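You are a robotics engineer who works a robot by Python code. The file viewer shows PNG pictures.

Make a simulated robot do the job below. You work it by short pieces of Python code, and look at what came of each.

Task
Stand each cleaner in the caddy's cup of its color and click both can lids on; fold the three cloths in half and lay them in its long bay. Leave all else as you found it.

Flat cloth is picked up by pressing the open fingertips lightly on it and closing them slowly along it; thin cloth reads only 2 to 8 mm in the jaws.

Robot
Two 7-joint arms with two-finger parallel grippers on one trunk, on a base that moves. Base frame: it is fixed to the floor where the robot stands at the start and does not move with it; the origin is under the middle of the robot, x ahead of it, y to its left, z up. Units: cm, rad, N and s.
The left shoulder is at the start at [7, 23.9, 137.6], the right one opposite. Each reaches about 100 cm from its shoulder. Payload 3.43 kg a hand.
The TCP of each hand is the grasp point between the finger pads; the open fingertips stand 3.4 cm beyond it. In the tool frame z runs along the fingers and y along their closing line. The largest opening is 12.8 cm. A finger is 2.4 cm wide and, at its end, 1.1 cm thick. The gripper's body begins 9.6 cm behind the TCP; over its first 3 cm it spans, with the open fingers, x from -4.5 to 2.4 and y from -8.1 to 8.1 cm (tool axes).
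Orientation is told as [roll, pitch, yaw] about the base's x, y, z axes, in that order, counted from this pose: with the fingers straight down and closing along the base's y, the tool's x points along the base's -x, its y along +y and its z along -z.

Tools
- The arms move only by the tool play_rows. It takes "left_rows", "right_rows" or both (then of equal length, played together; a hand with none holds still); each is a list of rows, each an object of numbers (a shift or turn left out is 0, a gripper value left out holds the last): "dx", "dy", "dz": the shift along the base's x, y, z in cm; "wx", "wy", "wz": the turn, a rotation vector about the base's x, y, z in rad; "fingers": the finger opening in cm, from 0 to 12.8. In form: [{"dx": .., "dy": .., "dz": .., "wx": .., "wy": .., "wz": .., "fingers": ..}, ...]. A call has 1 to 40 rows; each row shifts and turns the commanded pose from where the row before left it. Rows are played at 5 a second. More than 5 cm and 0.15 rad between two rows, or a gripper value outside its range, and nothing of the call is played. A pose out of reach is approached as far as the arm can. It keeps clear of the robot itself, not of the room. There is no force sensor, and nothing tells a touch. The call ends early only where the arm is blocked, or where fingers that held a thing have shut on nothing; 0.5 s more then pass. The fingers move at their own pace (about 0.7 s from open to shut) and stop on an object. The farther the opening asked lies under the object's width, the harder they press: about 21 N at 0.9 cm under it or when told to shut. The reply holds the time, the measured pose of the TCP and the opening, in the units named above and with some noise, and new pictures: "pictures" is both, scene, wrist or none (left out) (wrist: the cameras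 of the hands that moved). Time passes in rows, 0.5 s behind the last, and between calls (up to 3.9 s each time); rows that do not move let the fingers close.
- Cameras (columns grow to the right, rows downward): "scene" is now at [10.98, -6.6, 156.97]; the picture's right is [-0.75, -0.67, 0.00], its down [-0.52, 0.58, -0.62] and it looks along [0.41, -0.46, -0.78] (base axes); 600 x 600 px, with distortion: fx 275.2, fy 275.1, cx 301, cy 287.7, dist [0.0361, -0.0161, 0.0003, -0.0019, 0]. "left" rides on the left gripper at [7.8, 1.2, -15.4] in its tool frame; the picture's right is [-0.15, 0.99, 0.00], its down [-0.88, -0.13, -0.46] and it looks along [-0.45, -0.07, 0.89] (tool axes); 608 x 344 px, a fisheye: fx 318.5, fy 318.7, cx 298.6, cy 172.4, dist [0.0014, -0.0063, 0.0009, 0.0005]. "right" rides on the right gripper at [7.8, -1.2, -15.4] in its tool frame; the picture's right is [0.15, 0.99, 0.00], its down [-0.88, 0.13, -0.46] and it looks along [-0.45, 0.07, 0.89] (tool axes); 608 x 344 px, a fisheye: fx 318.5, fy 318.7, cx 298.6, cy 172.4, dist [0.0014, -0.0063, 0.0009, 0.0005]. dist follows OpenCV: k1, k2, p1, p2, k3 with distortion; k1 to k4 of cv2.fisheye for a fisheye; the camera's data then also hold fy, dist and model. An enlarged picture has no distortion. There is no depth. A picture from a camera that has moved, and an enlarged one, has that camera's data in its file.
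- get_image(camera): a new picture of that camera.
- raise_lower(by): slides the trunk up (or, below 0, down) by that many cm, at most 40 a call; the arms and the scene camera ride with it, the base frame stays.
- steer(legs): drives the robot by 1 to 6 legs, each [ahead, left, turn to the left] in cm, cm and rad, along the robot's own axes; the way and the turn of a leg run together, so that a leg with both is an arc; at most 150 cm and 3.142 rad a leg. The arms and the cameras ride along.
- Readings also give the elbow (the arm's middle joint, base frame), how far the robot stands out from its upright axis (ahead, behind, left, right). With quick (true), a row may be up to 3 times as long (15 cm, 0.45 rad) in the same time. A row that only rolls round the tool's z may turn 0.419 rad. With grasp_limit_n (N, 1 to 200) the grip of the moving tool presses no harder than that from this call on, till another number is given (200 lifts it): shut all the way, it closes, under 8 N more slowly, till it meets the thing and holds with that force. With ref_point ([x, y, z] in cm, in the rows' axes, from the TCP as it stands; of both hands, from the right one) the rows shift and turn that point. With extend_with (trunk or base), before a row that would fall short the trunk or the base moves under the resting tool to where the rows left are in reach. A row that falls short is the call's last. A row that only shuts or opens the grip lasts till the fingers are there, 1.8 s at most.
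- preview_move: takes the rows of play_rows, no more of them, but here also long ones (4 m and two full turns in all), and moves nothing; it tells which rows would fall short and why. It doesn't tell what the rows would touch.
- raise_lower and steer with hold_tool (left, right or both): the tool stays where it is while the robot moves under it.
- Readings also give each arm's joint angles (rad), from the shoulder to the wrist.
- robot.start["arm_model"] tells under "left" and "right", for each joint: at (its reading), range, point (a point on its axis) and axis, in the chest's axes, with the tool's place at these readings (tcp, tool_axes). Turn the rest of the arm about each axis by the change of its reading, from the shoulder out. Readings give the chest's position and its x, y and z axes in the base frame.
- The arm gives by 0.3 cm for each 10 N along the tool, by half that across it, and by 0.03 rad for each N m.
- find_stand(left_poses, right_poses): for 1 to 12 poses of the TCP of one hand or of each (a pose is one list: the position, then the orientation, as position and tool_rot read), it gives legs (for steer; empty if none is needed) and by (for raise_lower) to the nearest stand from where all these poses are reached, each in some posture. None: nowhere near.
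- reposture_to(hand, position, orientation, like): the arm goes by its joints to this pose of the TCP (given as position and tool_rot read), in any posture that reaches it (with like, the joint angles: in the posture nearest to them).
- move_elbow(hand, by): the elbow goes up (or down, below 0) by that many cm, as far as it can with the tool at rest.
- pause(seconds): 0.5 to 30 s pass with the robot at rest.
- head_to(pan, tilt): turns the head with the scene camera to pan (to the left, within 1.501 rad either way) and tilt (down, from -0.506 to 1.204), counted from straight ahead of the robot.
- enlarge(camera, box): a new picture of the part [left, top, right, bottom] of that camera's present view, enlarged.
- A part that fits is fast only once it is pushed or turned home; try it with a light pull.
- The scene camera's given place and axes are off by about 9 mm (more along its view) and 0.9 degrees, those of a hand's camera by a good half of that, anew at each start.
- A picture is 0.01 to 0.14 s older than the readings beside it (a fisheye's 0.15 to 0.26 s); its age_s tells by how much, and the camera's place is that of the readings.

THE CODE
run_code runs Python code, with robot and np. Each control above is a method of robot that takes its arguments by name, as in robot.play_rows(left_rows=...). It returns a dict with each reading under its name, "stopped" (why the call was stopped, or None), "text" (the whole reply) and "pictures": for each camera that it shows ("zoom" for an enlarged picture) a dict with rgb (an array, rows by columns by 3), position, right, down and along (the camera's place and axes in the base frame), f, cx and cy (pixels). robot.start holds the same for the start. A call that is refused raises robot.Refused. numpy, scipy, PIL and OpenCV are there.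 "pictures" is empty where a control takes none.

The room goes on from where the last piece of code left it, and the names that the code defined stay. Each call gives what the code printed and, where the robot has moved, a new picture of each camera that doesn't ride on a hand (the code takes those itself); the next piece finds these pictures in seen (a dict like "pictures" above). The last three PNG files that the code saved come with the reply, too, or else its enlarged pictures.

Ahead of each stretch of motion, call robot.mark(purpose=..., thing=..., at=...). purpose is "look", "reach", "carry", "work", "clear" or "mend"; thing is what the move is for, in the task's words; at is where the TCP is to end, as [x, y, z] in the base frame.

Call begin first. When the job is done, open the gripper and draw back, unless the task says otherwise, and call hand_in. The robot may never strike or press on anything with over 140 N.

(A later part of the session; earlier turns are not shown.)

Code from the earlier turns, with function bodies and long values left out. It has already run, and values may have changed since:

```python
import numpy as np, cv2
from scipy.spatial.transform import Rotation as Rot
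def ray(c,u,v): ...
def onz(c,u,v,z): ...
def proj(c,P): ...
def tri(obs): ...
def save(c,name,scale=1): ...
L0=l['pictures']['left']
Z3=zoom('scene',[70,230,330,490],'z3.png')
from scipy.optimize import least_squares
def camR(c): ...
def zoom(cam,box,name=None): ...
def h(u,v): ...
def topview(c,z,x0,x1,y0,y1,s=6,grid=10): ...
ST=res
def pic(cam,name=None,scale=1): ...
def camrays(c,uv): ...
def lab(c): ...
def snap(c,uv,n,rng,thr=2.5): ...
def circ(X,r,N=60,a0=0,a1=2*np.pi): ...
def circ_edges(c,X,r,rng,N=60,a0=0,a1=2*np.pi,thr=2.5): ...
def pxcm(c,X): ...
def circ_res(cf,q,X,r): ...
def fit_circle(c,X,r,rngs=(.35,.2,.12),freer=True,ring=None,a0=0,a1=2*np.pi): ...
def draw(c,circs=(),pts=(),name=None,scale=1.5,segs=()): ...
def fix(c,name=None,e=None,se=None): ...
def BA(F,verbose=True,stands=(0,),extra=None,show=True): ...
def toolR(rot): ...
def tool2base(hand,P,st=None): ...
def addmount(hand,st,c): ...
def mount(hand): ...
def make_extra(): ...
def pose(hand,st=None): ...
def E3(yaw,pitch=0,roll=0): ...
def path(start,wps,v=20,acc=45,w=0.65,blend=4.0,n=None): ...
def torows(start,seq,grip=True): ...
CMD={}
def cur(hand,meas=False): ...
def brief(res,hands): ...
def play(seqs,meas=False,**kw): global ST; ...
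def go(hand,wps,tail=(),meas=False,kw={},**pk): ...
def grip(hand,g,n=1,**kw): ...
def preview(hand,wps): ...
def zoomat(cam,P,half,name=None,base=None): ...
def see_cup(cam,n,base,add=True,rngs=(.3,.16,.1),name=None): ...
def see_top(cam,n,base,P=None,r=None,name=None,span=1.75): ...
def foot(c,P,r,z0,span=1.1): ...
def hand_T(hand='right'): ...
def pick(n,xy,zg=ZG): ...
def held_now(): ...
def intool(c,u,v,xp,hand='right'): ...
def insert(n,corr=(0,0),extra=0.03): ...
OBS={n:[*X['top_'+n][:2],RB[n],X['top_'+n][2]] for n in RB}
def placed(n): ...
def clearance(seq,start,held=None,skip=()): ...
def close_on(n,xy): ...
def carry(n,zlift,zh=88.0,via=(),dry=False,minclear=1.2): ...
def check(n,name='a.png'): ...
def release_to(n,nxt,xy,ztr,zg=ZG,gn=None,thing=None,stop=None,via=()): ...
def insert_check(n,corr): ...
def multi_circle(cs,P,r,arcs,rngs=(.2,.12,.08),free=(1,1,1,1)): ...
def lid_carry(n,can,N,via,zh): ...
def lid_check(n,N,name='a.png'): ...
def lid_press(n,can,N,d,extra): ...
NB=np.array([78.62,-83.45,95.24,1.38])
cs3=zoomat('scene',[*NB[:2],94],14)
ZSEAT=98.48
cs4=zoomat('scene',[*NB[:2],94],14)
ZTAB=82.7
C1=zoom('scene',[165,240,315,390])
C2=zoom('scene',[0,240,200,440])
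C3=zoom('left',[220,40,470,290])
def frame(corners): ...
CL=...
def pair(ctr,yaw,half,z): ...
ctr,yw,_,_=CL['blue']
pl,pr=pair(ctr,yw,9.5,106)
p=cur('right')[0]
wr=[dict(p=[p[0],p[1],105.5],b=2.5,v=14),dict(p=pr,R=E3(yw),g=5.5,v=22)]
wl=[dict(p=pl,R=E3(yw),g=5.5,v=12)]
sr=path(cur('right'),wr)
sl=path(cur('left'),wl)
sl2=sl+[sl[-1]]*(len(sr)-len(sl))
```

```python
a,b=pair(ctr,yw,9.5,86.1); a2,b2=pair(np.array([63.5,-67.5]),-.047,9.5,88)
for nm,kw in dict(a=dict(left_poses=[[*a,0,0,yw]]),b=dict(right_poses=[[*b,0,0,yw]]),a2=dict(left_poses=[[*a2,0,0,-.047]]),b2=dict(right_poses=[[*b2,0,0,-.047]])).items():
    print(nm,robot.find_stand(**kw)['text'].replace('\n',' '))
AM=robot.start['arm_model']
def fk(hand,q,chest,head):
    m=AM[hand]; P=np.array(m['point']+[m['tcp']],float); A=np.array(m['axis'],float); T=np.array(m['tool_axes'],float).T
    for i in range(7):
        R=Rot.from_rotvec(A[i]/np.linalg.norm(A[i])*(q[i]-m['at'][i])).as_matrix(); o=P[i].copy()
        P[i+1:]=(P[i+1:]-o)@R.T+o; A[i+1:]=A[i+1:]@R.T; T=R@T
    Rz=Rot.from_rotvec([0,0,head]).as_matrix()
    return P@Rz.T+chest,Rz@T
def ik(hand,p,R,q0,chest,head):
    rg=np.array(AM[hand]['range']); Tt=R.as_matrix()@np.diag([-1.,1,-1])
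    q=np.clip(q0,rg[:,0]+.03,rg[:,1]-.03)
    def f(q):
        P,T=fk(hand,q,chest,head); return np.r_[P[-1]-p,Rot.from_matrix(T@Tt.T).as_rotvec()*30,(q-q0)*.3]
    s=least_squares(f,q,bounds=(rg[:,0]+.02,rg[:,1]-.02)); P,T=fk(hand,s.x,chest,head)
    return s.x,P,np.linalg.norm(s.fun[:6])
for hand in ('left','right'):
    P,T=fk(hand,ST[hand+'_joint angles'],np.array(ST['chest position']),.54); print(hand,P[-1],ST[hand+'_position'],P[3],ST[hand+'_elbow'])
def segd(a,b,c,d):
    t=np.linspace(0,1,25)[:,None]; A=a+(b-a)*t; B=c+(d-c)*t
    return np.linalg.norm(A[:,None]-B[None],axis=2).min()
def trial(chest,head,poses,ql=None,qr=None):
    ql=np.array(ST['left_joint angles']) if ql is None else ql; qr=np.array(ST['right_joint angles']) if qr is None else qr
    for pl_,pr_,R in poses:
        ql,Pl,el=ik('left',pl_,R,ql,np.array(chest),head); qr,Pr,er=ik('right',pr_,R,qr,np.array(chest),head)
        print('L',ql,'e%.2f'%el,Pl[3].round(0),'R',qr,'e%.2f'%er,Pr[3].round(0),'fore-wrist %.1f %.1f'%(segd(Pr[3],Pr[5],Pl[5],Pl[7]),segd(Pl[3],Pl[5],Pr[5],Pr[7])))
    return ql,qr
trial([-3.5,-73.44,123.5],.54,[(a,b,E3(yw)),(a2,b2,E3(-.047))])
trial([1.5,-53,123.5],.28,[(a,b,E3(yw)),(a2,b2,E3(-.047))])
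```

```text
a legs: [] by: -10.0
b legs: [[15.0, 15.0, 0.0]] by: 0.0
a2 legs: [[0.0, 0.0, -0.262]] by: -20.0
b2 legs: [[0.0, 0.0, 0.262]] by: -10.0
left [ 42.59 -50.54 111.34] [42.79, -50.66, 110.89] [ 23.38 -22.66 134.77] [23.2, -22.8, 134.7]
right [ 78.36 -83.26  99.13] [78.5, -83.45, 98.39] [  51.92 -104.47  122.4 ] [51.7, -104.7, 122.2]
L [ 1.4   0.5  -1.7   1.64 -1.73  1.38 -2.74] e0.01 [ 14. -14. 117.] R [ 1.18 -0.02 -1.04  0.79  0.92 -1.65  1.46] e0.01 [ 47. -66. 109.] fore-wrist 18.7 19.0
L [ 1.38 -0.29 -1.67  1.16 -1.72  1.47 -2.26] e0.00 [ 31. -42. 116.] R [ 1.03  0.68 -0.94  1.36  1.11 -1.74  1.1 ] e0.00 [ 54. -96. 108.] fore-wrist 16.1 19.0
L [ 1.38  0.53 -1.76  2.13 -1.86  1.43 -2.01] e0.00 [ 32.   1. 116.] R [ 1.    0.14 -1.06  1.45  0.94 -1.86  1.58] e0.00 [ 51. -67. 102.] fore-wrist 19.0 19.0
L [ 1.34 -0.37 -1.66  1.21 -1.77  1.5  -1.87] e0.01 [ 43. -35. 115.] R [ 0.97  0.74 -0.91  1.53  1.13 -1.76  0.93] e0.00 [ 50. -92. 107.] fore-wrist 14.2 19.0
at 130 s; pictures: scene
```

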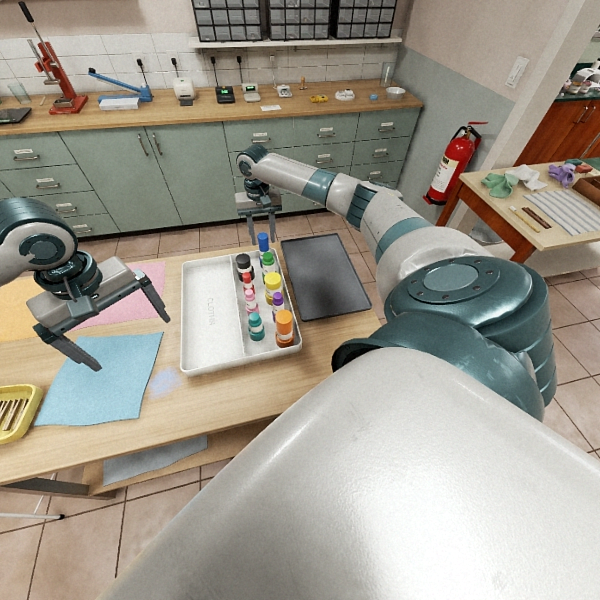

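```python
robot.mark(purpose='reach',thing='blue cloth',at=[float(b[0]),float(b[1]),86.1])
play({'left':sl,'right':sr})
def trunk(by,**kw):
    global ST
    ST=robot.raise_lower(by=by,**kw)
    for k in ('left','right'): CMD[k]=(*pose(k),CMD[k][2])
    brief(ST,['left','right'])
trunk(-14)
BL=pic('left','l.png',2); BR=pic('right','r.png',2); addmount('left',ST,BL); addmount('right',ST,BR)
```

```text
left [ 42.08 -30.95 106.14] [-0.002, 0.003, -0.232] gap 5.53 | cmd [ 42.3  -31.12 106.  ] | elbow [13.0, -13.7, 133.3] q [1.46, 0.52, -1.62, 1.7, -1.68, 1.49, -2.72]
right [ 60.82 -35.5  105.9 ] [0.004, -0.007, -0.236] gap 5.47 | cmd [ 60.8  -35.48 106.  ] | elbow [48.2, -67.3, 125.4] q [1.24, 0.01, -1.03, 0.91, 0.96, -1.75, 1.52]
t 134.9 chest [-3.63, -73.1, 137.51] stopped None
left [ 42.07 -31.02  92.18] [-0.002, 0.003, -0.232] gap 5.53 | cmd [ 42.07 -31.02  92.18] | elbow [13.0, -13.7, 119.2] q [1.46, 0.52, -1.61, 1.7, -1.68, 1.49, -2.73]
right [ 60.81 -35.55  91.98] [0.004, -0.007, -0.236] gap 5.47 | cmd [ 60.81 -35.55  91.98] | elbow [48.2, -67.3, 111.5] q [1.25, 0.01, -1.03, 0.91, 0.96, -1.75, 1.52]
t 137.5 chest [-3.7, -73.15, 123.55] stopped None
at 138 s; pictures: scene, l.png, r.png
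```

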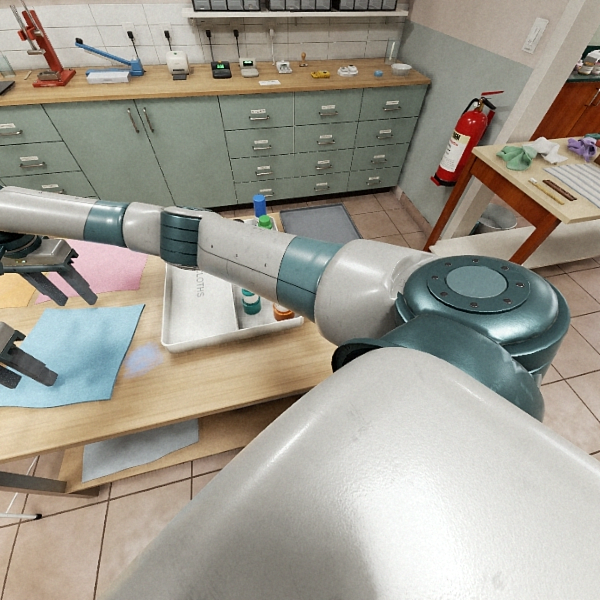

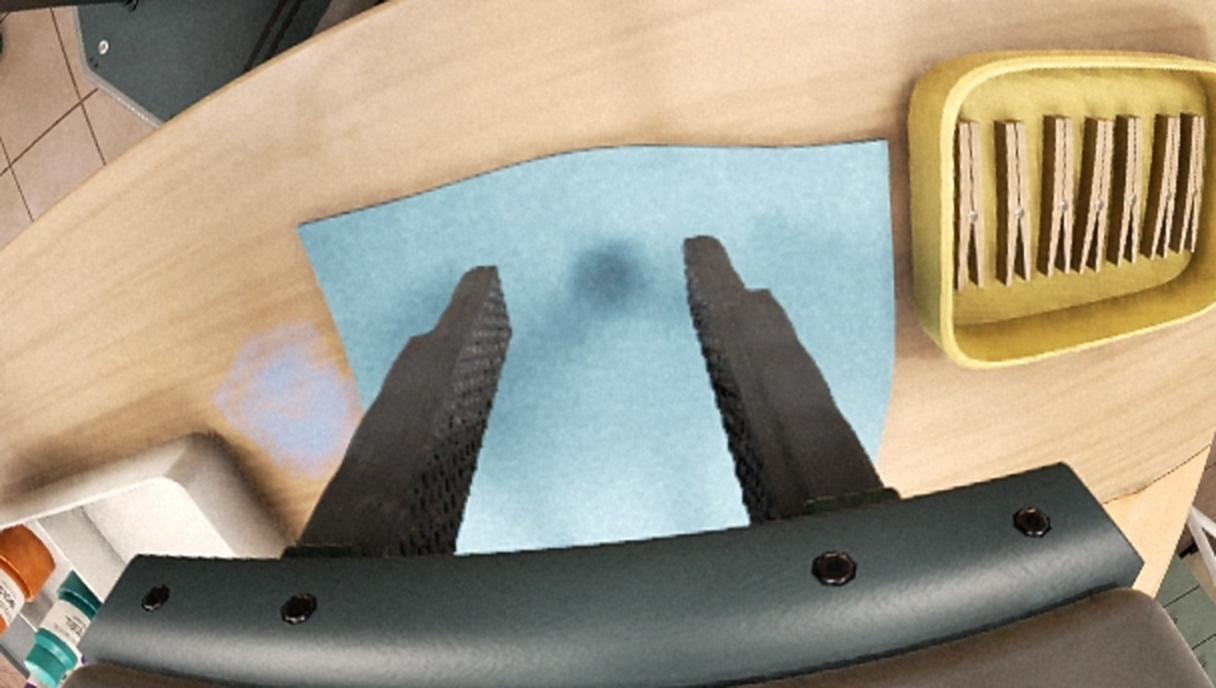

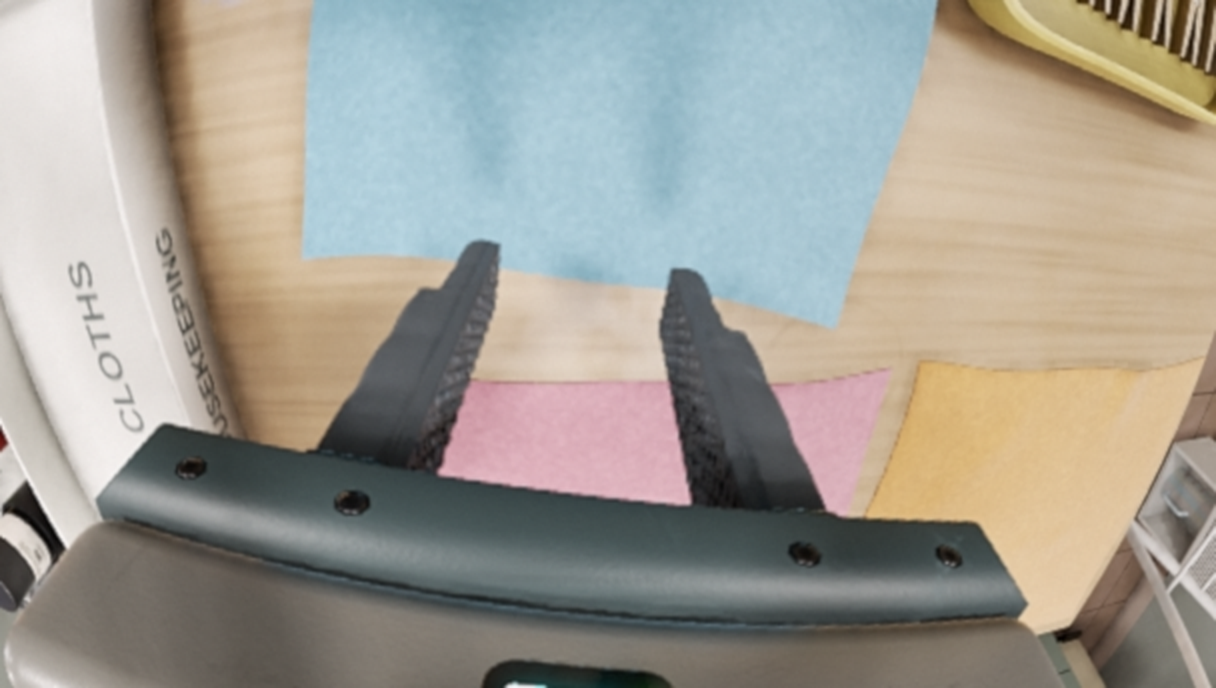

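```python
def corner_tiles(items,half=14):
    ims=[];cs=[]
    for cam,base,P in items:
        c=zoomat(cam,P,half,base=base); cs.append(c); uv=proj(fix(c),P)[0]
        im=np.ascontiguousarray(c['rgb']).copy(); cv2.drawMarker(im,(int(round(uv[0])),int(round(uv[1]))),(255,0,0),0,14,1); ims.append(im[:600,:600]); print(cam,uv)
    return cs,ims
K=[[37.0,-42.2,82.9],[42.5,-18.8,82.9],[60.6,-47.8,82.9],[66.1,-24.4,82.9]]
cs,ims=corner_tiles([('left',BL,K[0]),('left',BL,K[1]),('right',BR,K[2]),('right',BR,K[3])],30)
save(np.vstack([np.hstack(ims[:2]),np.hstack(ims[2:])]),'a.png')
SC=pic('scene'); cs2_,ims=corner_tiles([('scene',SC,K[0]),('scene',SC,K[2]),('scene',SC,K[3]),('scene',SC,K[3])],25)
save(np.hstack(ims[:3]),'b.png')
```

```text
left [326.13 319.6 ]
left [277.19 326.4 ]
right [322.83 316.02]
right [291.42 305.6 ]
scene [299.16 299.5 ]
scene [298.06 299.44]
scene [299.33 299.97]
scene [299.33 299.97]
at 138 s; pictures: a.png, b.png
```

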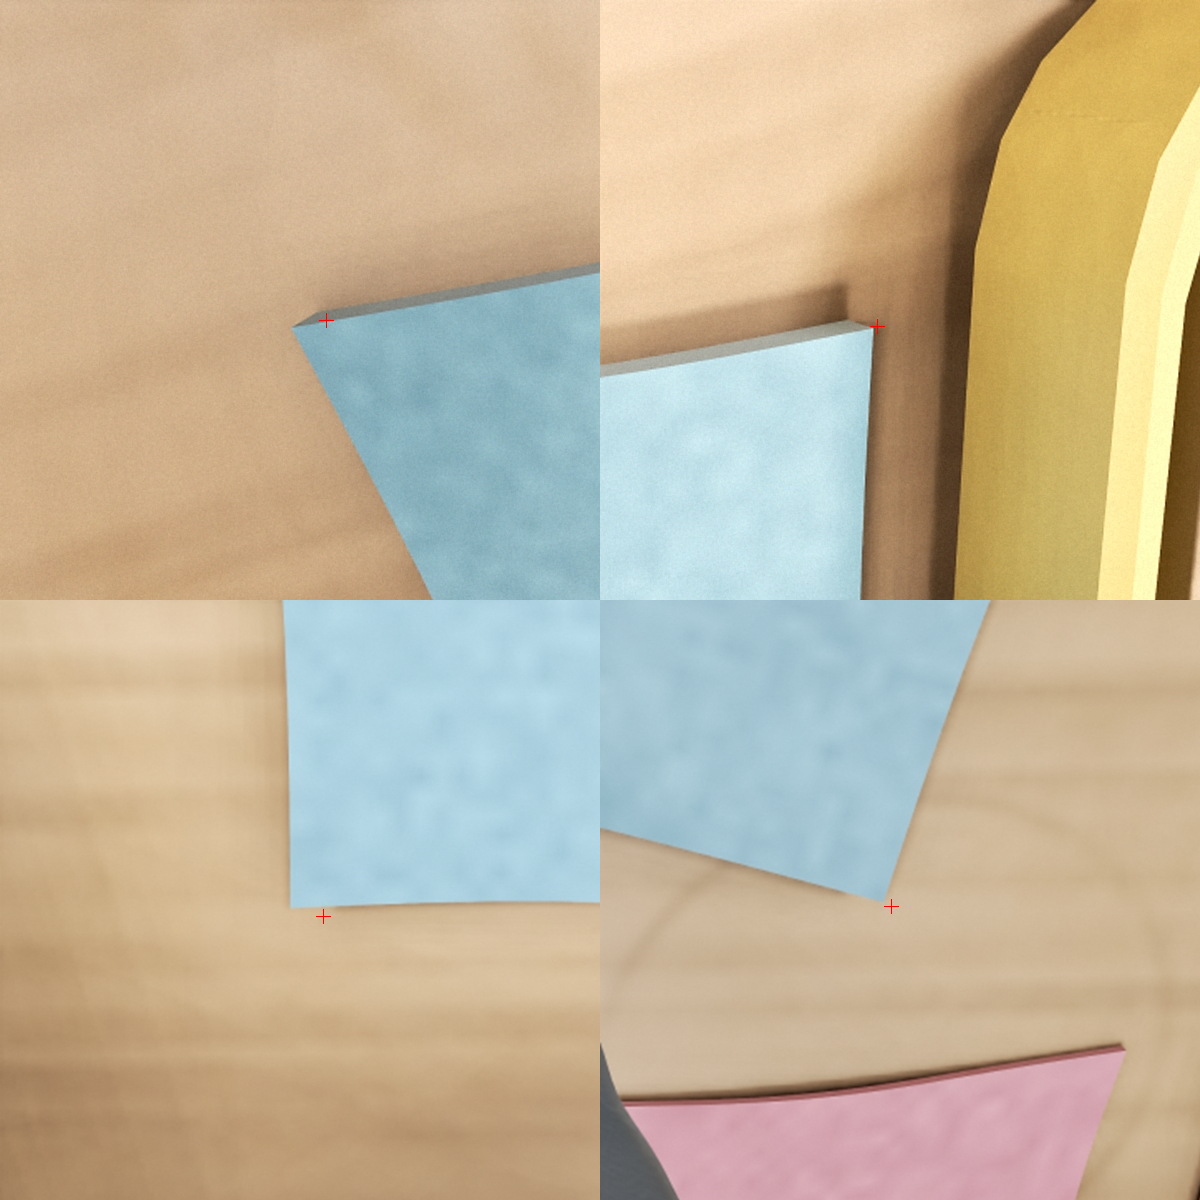

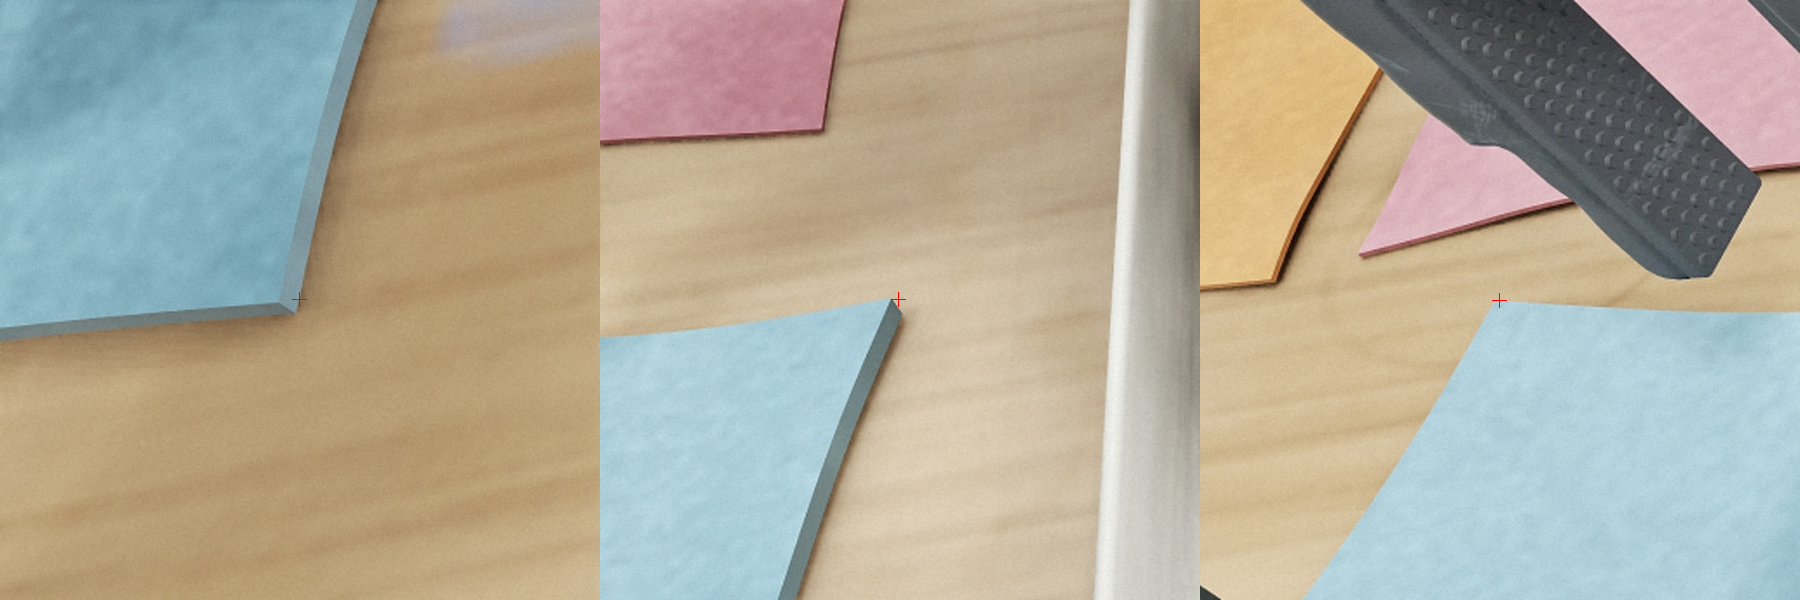

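```python
f_=fix
print('near right top',tri([(f_(cs[0]),292,327),(f_(cs2_[0]),280,301)]),'bottom',tri([(f_(cs[0]),318,311),(f_(cs2_[0]),297,314)]))
print('far right top',tri([(f_(cs[2]),290,307),(f_(cs2_[1]),291,298)]))
print('far left top',tri([(f_(cs[3]),284,302),(f_(cs2_[2]),295,301)]))
print('pink near left',tri([(f_(cs[3]),526,450),(f_(cs2_[2]),159,254)]))
Kb=[onz(f_(cs[3]),284,302,83.1),onz(f_(cs[2]),290,307,83.1),onz(f_(cs[0]),292,327,83.1),onz(f_(cs[1]),273,327,83.1)]; print(np.array(Kb))
CL['blue']=frame([k[:2] for k in Kb]); print(CL['blue'])
save(np.hstack([topview(BL,83.1,30,72,-55,-12,s=14,grid=5),topview(BR,83.1,30,72,-55,-12,s=14,grid=5)]),'a.png')
```

```text
near right top (array([ 36.84, -42.2 ,  83.49]), [0.06, 0.06]) bottom (array([ 36.82, -42.2 ,  82.89]), [0.07, 0.07])
far right top (array([ 60.29, -47.86,  83.38]), [0.03, 0.03])
far left top (array([ 65.87, -24.57,  83.18]), [0.05, 0.05])
pink near left (array([ 68.59, -21.05,  82.59]), [0.03, 0.03])
[[ 65.94 -24.58  83.1 ]
 [ 60.4  -48.03  83.1 ]
 [ 36.92 -42.47  83.1 ]
 [ 42.43 -18.92  83.1 ]]
(array([ 51.42, -33.5 ]), np.float64(-0.23262306455278314), np.float64(24.155633240896112), np.float64(24.14380479300243))
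at 138 s; pictures: a.png
```

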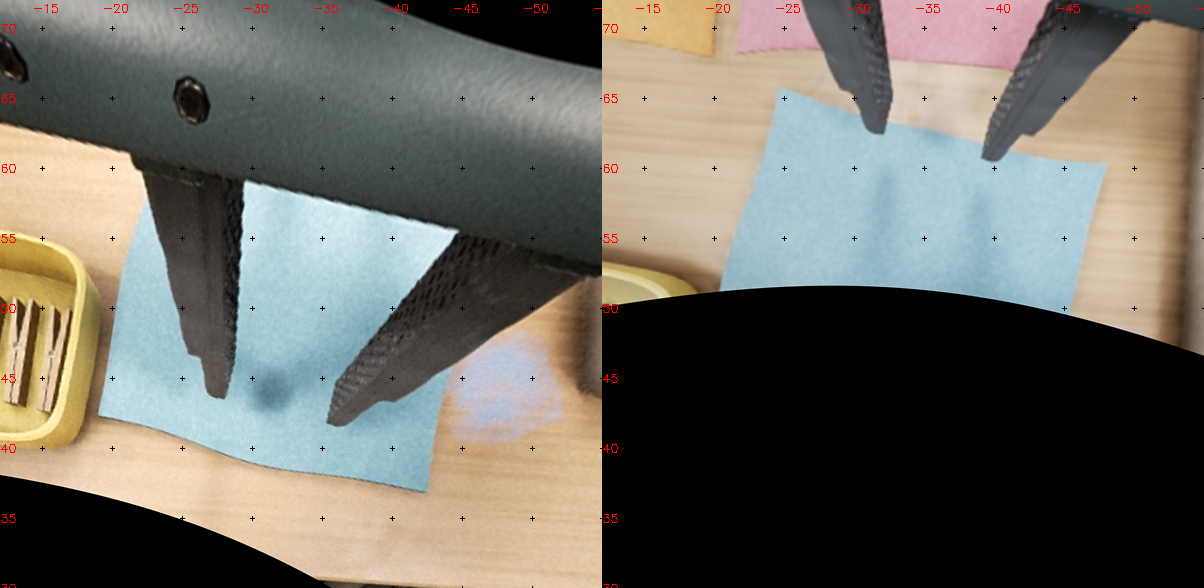

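```python
def duo(start,wps,half,**pk):
    """path of the midpoint between the hands; yaw = direction from left hand to right hand"""
    s=path(start,wps,**pk); L=[];Rr=[]
    for p,R,g in s:
        d=R.apply([half,0,0]); L.append((p-d,R,g)); Rr.append((p+d,R,g))
    return L,Rr
def pv2(L,Rr):
    out=[]
    idx=np.unique(np.linspace(0,len(L)-1,min(len(L),40)).round().astype(int))
    return robot.preview_move(left_rows=torows(cur('left'),[L[i] for i in idx]),right_rows=torows(cur('right'),[Rr[i] for i in idx]))['text']
ctr=np.array([51.35,-33.35]); yw=-.2325; HB=9.5
BAYYAW=-.047
def bayy(x,s): return -53.7-(x-43.7)*.047-s   # s: distance from the bay's left wall
L,Rr=duo((np.r_[ctr,92],E3(yw),5.5),[dict(p=[*ctr,86.5]),dict(p=[*ctr,102]),dict(p=[62,bayy(62,-4),100],R=E3(BAYYAW)),dict(p=[62,bayy(62,13),88])],HB,v=12)
print(pv2(L,Rr))
robot.mark(purpose='reach',thing='blue cloth',at=[*map(float,pair(ctr,yw,HB,86.5)[1])])
ST=robot.head_to(pan=-.1,tilt=.95)
a,b=pair(ctr,yw,HB,86.6)
def both(wl,wr,meas=False,**pk):
    sl=path(cur('left',meas),wl,**pk); sr=path(cur('right',meas),wr,**pk); n=max(len(sl),len(sr))
    return play({'left':path(cur('left',meas),wl,n=n,**pk),'right':path(cur('right',meas),wr,n=n,**pk)},meas=meas)
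both([dict(p=a+[0,0,1.2],R=E3(yw),v=8,b=.3),dict(p=a,v=2.5)],[dict(p=b+[0,0,1.2],R=E3(yw),v=8,b=.3),dict(p=b,v=2.5)],meas=True)
def lags(): print('lag',{k:(pose(k)[0]-cur(k)[0]).round(2).tolist() for k in('left','right')})
lags()
SC=pic('scene'); c1=zoomat('scene',a-[0,0,3],30,base=SC); c2=zoomat('scene',b-[0,0,3],26,base=SC)
save(np.hstack([c1['rgb'],c2['rgb']]),'a.png')
```

```text
every row is in reach
left [ 42.1  -31.14  86.85] [0.003, -0.005, -0.232] gap 5.53 | cmd [ 42.11 -31.16  86.6 ] | elbow [13.0, -14.2, 116.3] q [1.39, 0.51, -1.65, 1.67, -1.76, 1.42, -2.73]
right [ 60.6  -35.57  86.89] [-0.002, 0.0, -0.236] gap 5.47 | cmd [ 60.59 -35.54  86.6 ] | elbow [47.1, -67.0, 109.3] q [1.19, -0.01, -1.04, 0.84, 0.93, -1.67, 1.48]
t 140.5 chest [-3.77, -73.2, 123.57] stopped None
lag {'left': [-0.01, 0.02, 0.25], 'right': [0.01, -0.03, 0.29]}
at 141 s; pictures: scene, a.png
```

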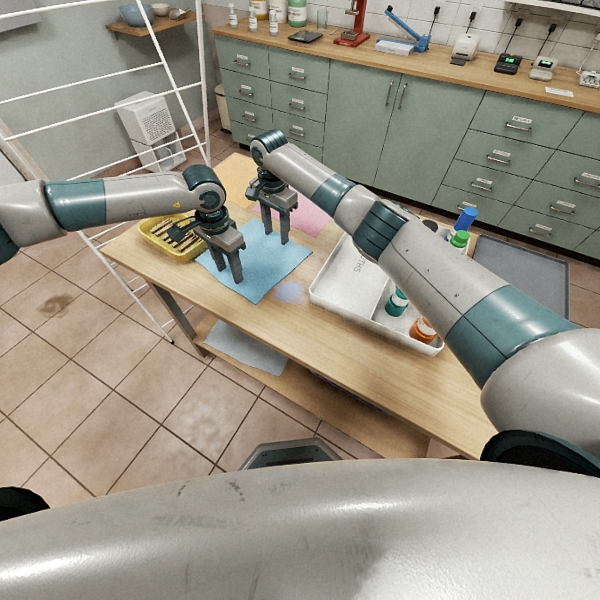

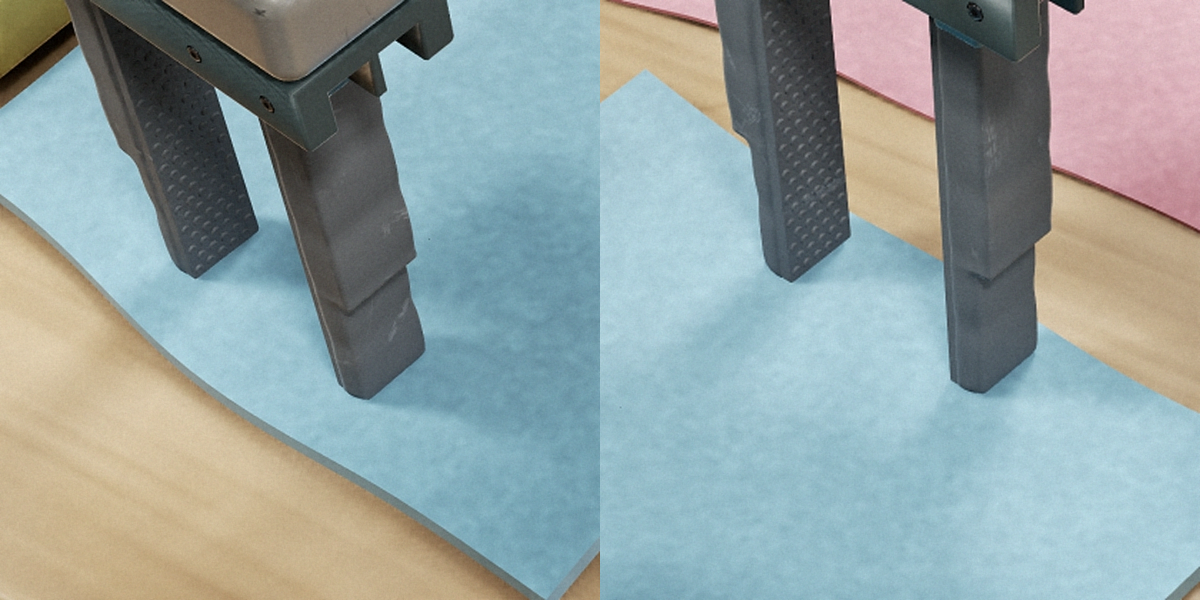

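```python
robot.mark(purpose='work',thing='blue cloth',at=[*map(float,b)])
def pinch(g0,step=.45):
    gs=list(np.arange(g0-step,1.3,-step))+[.8,.4,0,0]
    return play({k:[(cur(k)[0],cur(k)[1],float(g)) for g in gs] for k in ('left','right')})
pinch(5.5); lags()
SC=pic('scene'); c1=zoomat('scene',[*ctr,86],70,base=SC,name='a.png')
save(np.vstack([pic('left')['rgb'],pic('right')['rgb']]),'b.png',1.5)
```

```text
left [ 42.17 -31.2   86.84] [0.005, -0.007, -0.234] gap 0.0 | cmd [ 42.11 -31.16  86.6 ] | elbow [13.1, -14.3, 116.2] q [1.39, 0.51, -1.65, 1.67, -1.76, 1.42, -2.73]
right [ 60.53 -35.47  86.93] [-0.002, 0.007, -0.23] gap 0.62 | cmd [ 60.59 -35.54  86.6 ] | elbow [47.0, -66.8, 109.3] q [1.19, -0.01, -1.03, 0.83, 0.93, -1.67, 1.48]
t 150.5 chest [-3.79, -73.22, 123.55] stopped None
lag {'left': [0.06, -0.04, 0.24], 'right': [-0.06, 0.07, 0.33]}
at 151 s; pictures: scene, a.png, b.png
```

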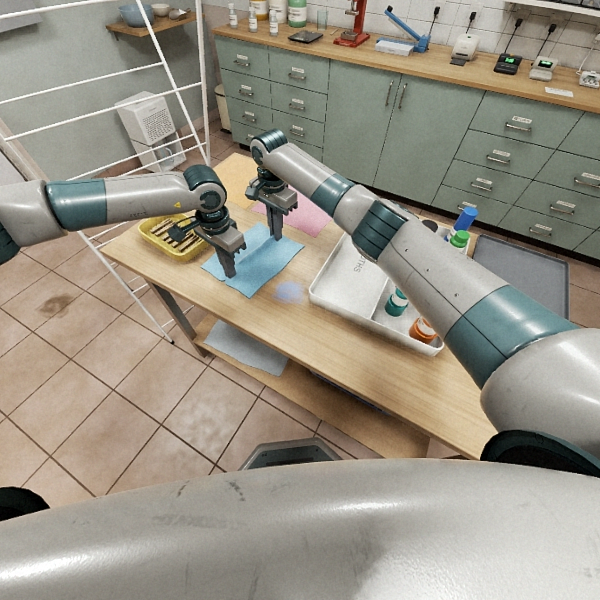

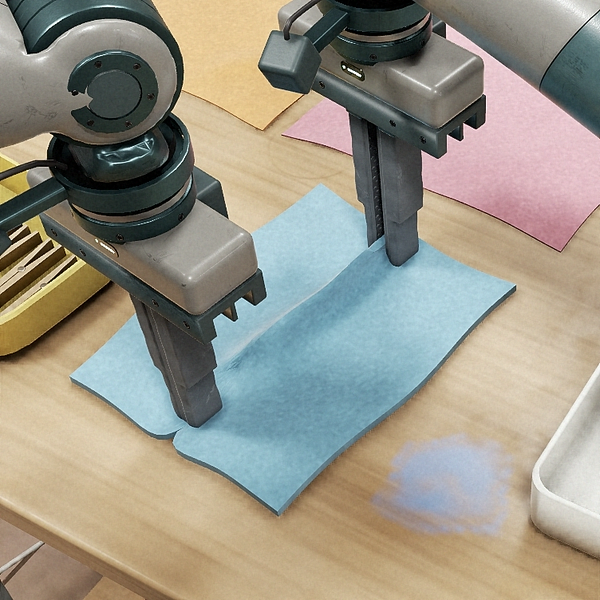

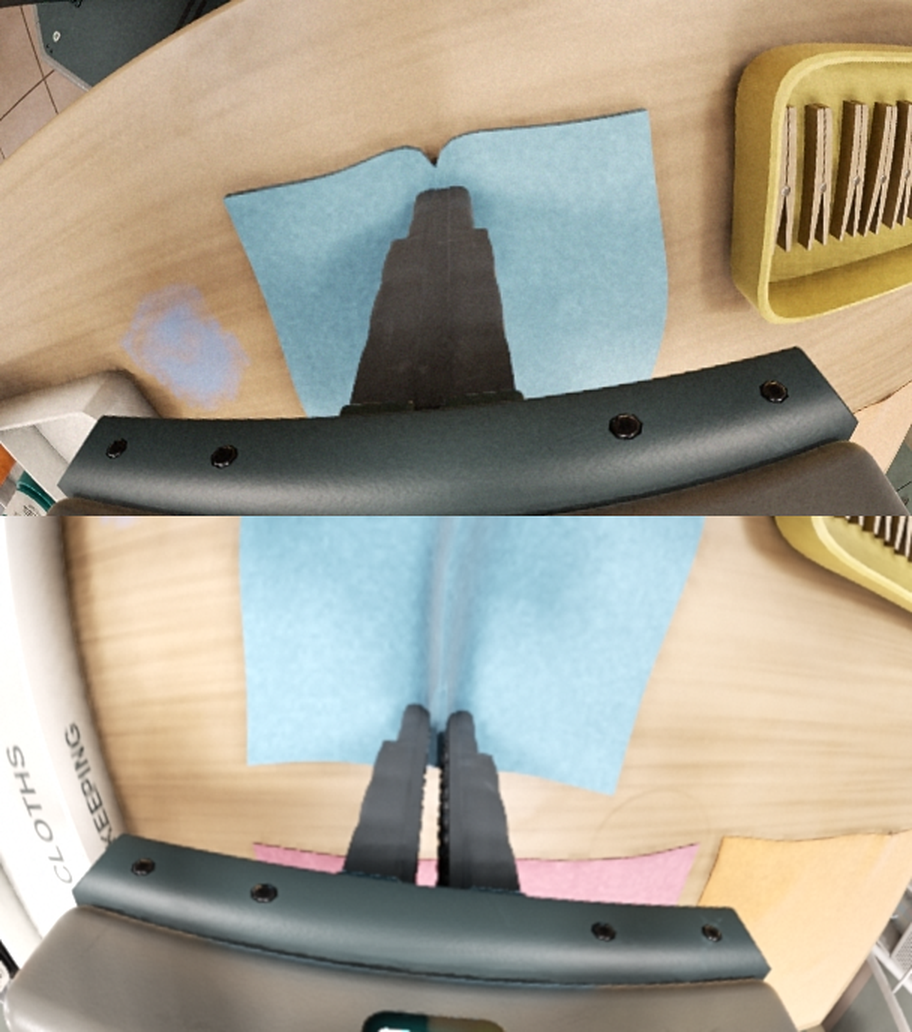

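```python
c1=zoomat('scene',a-[0,0,2.5],28,base=SC); c2=zoomat('scene',b-[0,0,2.5],25,base=SC)
save(np.hstack([c1['rgb'],c2['rgb']]),'a.png')
c3=zoom('left',[230,70,350,190]); c4=zoom('right',[230,70,350,190])
save(np.hstack([c3['rgb'],c4['rgb']]),'b.png')
save(topview(zoomat('scene',[*ctr,84],70,base=SC),83.4,30,72,-55,-12,s=14,grid=5),'c.png')
```

```text
at 151 s; pictures: a.png, b.png, c.png
```

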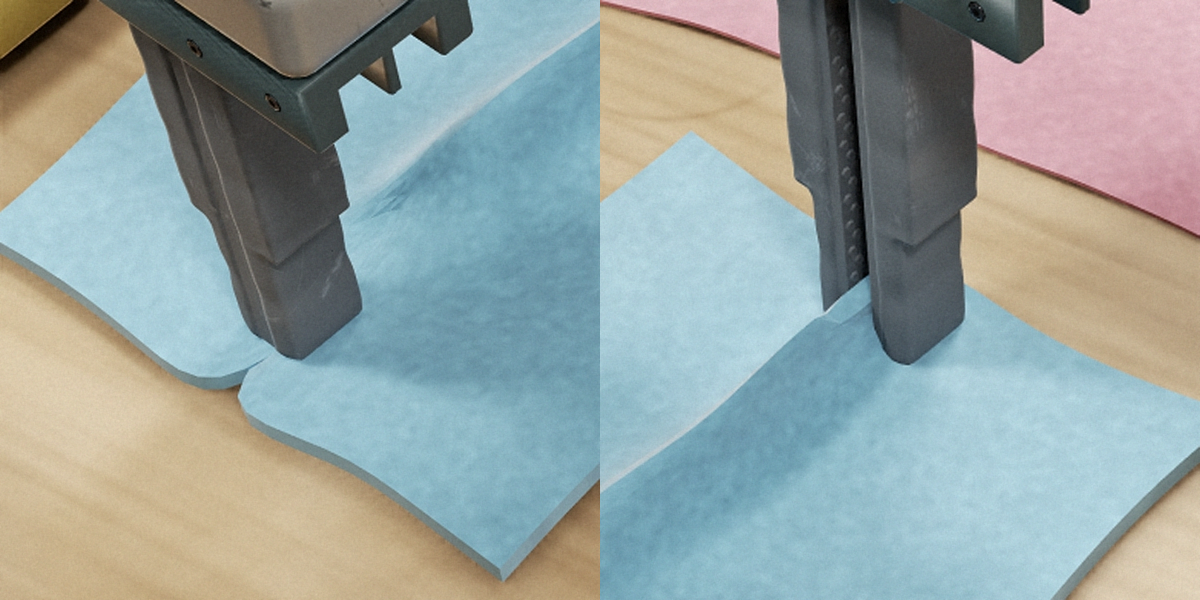

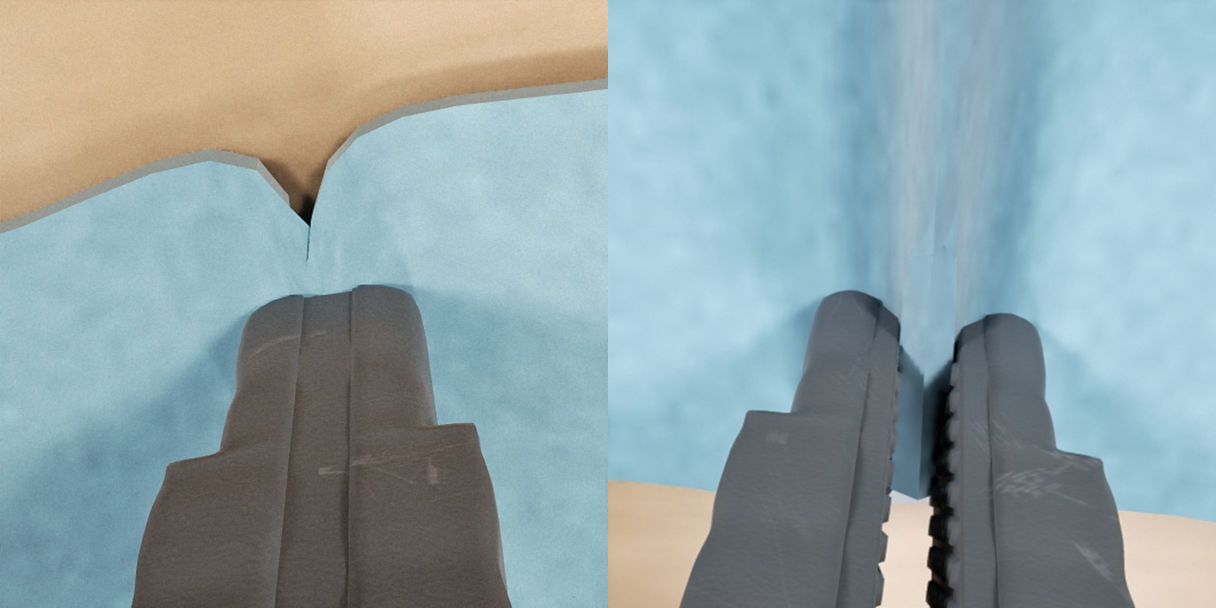

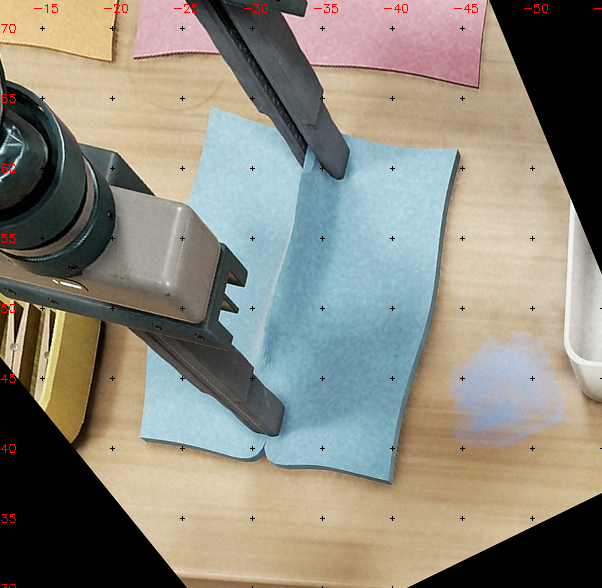

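```python
robot.mark(purpose='mend',thing='blue cloth',at=[*map(float,a)])
pL,RL,_=cur('left'); pR,RR,_=cur('right')
n=8
sl=[(pL+[0,0,.1*(i+1)/n],RL,float(g)) for i,g in enumerate(np.linspace(1.3,5.0,n))]
sr=[(pR+[0,0,2.3*(i+1)/n],RR,0.) for i in range(n)]
play({'left':sl,'right':sr}); lags()
SC=pic('scene'); c1=zoomat('scene',[*ctr,86],70,base=SC); c2=zoomat('scene',a-[0,0,2.5],30,base=SC)
save(np.hstack([c1['rgb'],c2['rgb']]),'a.png')
save(np.vstack([pic('left')['rgb'],pic('right')['rgb']]),'b.png',1.5)
```

```text
left [ 42.13 -31.17  86.84] [0.0, -0.011, -0.234] gap 4.91 | cmd [ 42.11 -31.16  86.7 ] | elbow [13.0, -14.2, 116.2] q [1.39, 0.51, -1.64, 1.68, -1.76, 1.42, -2.73]
right [ 60.56 -35.52  88.97] [0.0, 0.002, -0.232] gap 0.53 | cmd [ 60.59 -35.54  88.9 ] | elbow [47.5, -67.1, 110.0] q [1.21, -0.0, -1.02, 0.87, 0.94, -1.71, 1.5]
t 152.8 chest [-3.73, -73.15, 123.55] stopped None
lag {'left': [0.02, -0.01, 0.14], 'right': [-0.03, 0.02, 0.07]}
at 153 s; pictures: scene, a.png, b.png
```

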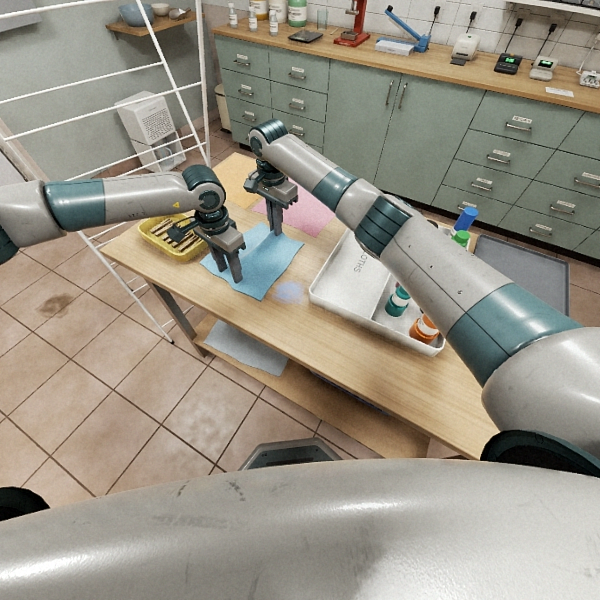

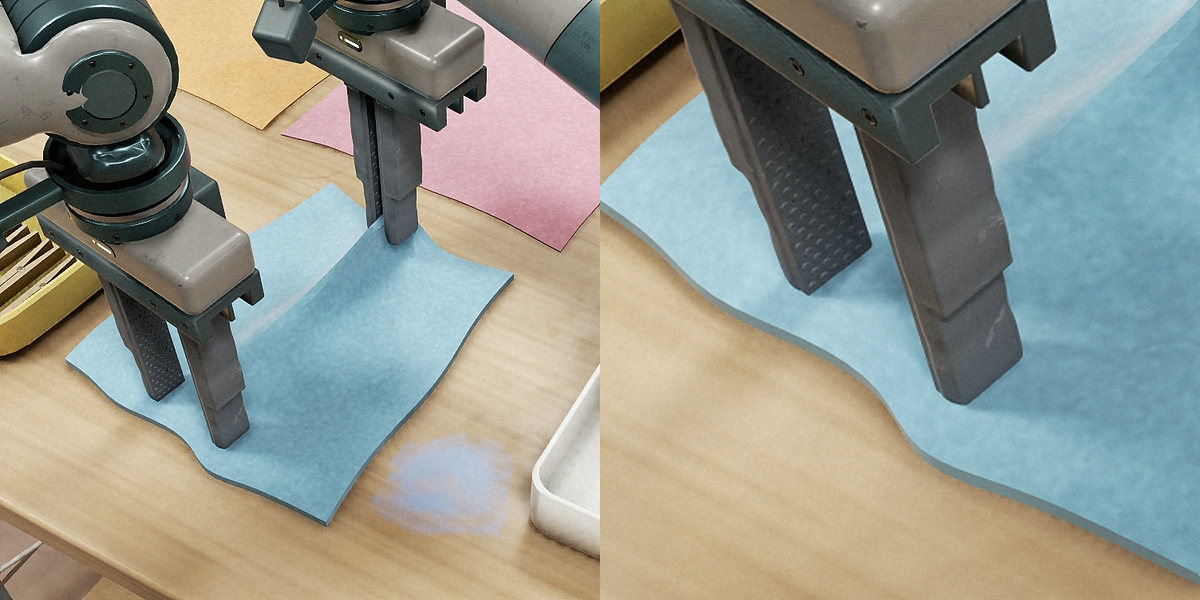

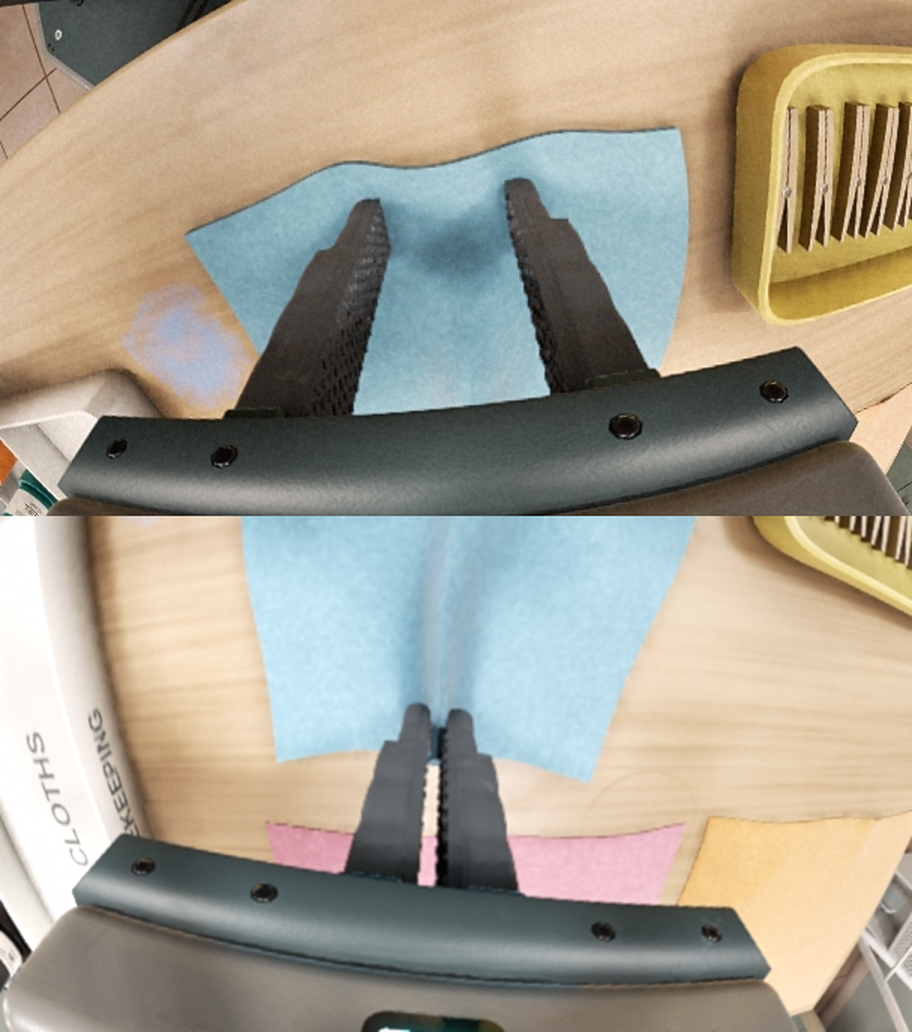

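```python
def closing(hand,g0,step=.35,dz=0.0):
    p,R,_=cur(hand); gs=list(np.arange(g0-step,1.25,-step))+[.8,.4,0]; n=len(gs)
    return [(p+[0,0,dz*(i+1)/n],R,float(g)) for i,g in enumerate(gs)]+[(p+[0,0,dz],R,0.)]
play({'left':closing('left',5.0,dz=.06)}); lags()
SC=pic('scene'); c1=zoomat('scene',[*ctr,86],70,base=SC); c2=zoomat('scene',a-[0,0,2.5],30,base=SC)
save(np.hstack([c1['rgb'],c2['rgb']]),'a.png')
zoom('left',[230,70,350,190],'b.png');None
```

```text
left [ 42.14 -31.18  86.86] [0.005, -0.007, -0.229] gap 0.0 | cmd [ 42.11 -31.16  86.76] | elbow [13.1, -14.2, 116.2] q [1.39, 0.51, -1.65, 1.68, -1.76, 1.42, -2.72]
t 157.2 chest [-3.73, -73.17, 123.55] stopped None
lag {'left': [0.03, -0.02, 0.1], 'right': [-0.02, -0.01, 0.04]}
at 157 s; pictures: scene, a.png, b.png
```

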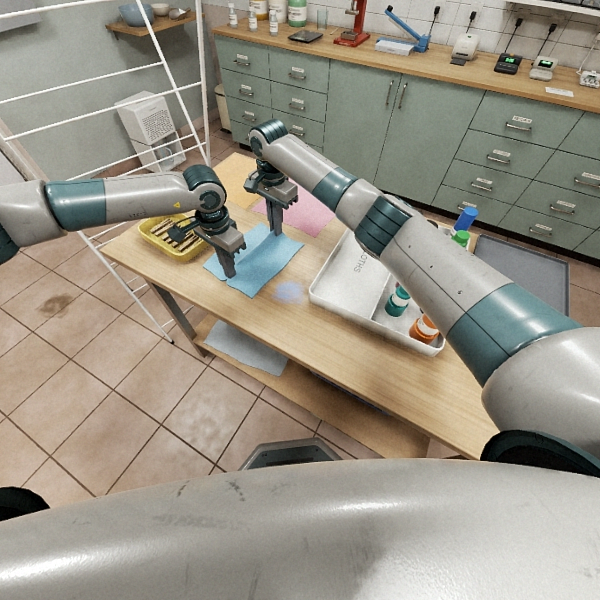

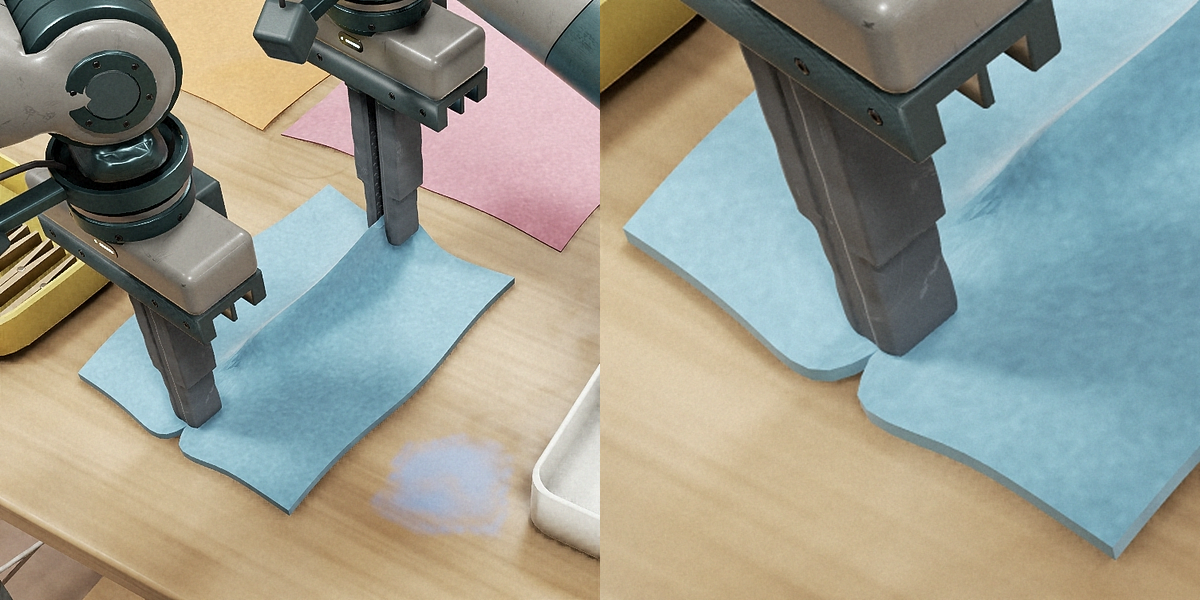

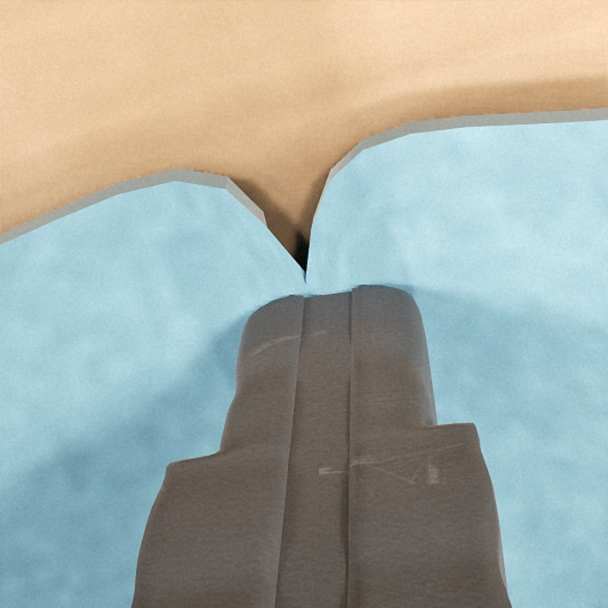

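```python
pL,RL,_=cur('left')
go('left',[dict(p=[pL[0],pL[1],89.2],v=4)])
SC=pic('scene'); c1=zoomat('scene',[*ctr,86],70,base=SC); c2=zoomat('scene',a-[0,0,2],30,base=SC)
save(np.hstack([c1['rgb'],c2['rgb']]),'a.png')
zoom('left',[230,50,370,190],'b.png');None
```

```text
left [ 42.07 -31.23  89.08] [0.005, -0.003, -0.229] gap 0.0 | cmd [ 42.11 -31.16  89.2 ] | elbow [13.0, -14.0, 117.5] q [1.42, 0.52, -1.63, 1.7, -1.73, 1.45, -2.72]
t 158.4 chest [-3.68, -73.14, 123.55] stopped None
at 158 s; pictures: scene, a.png, b.png
```

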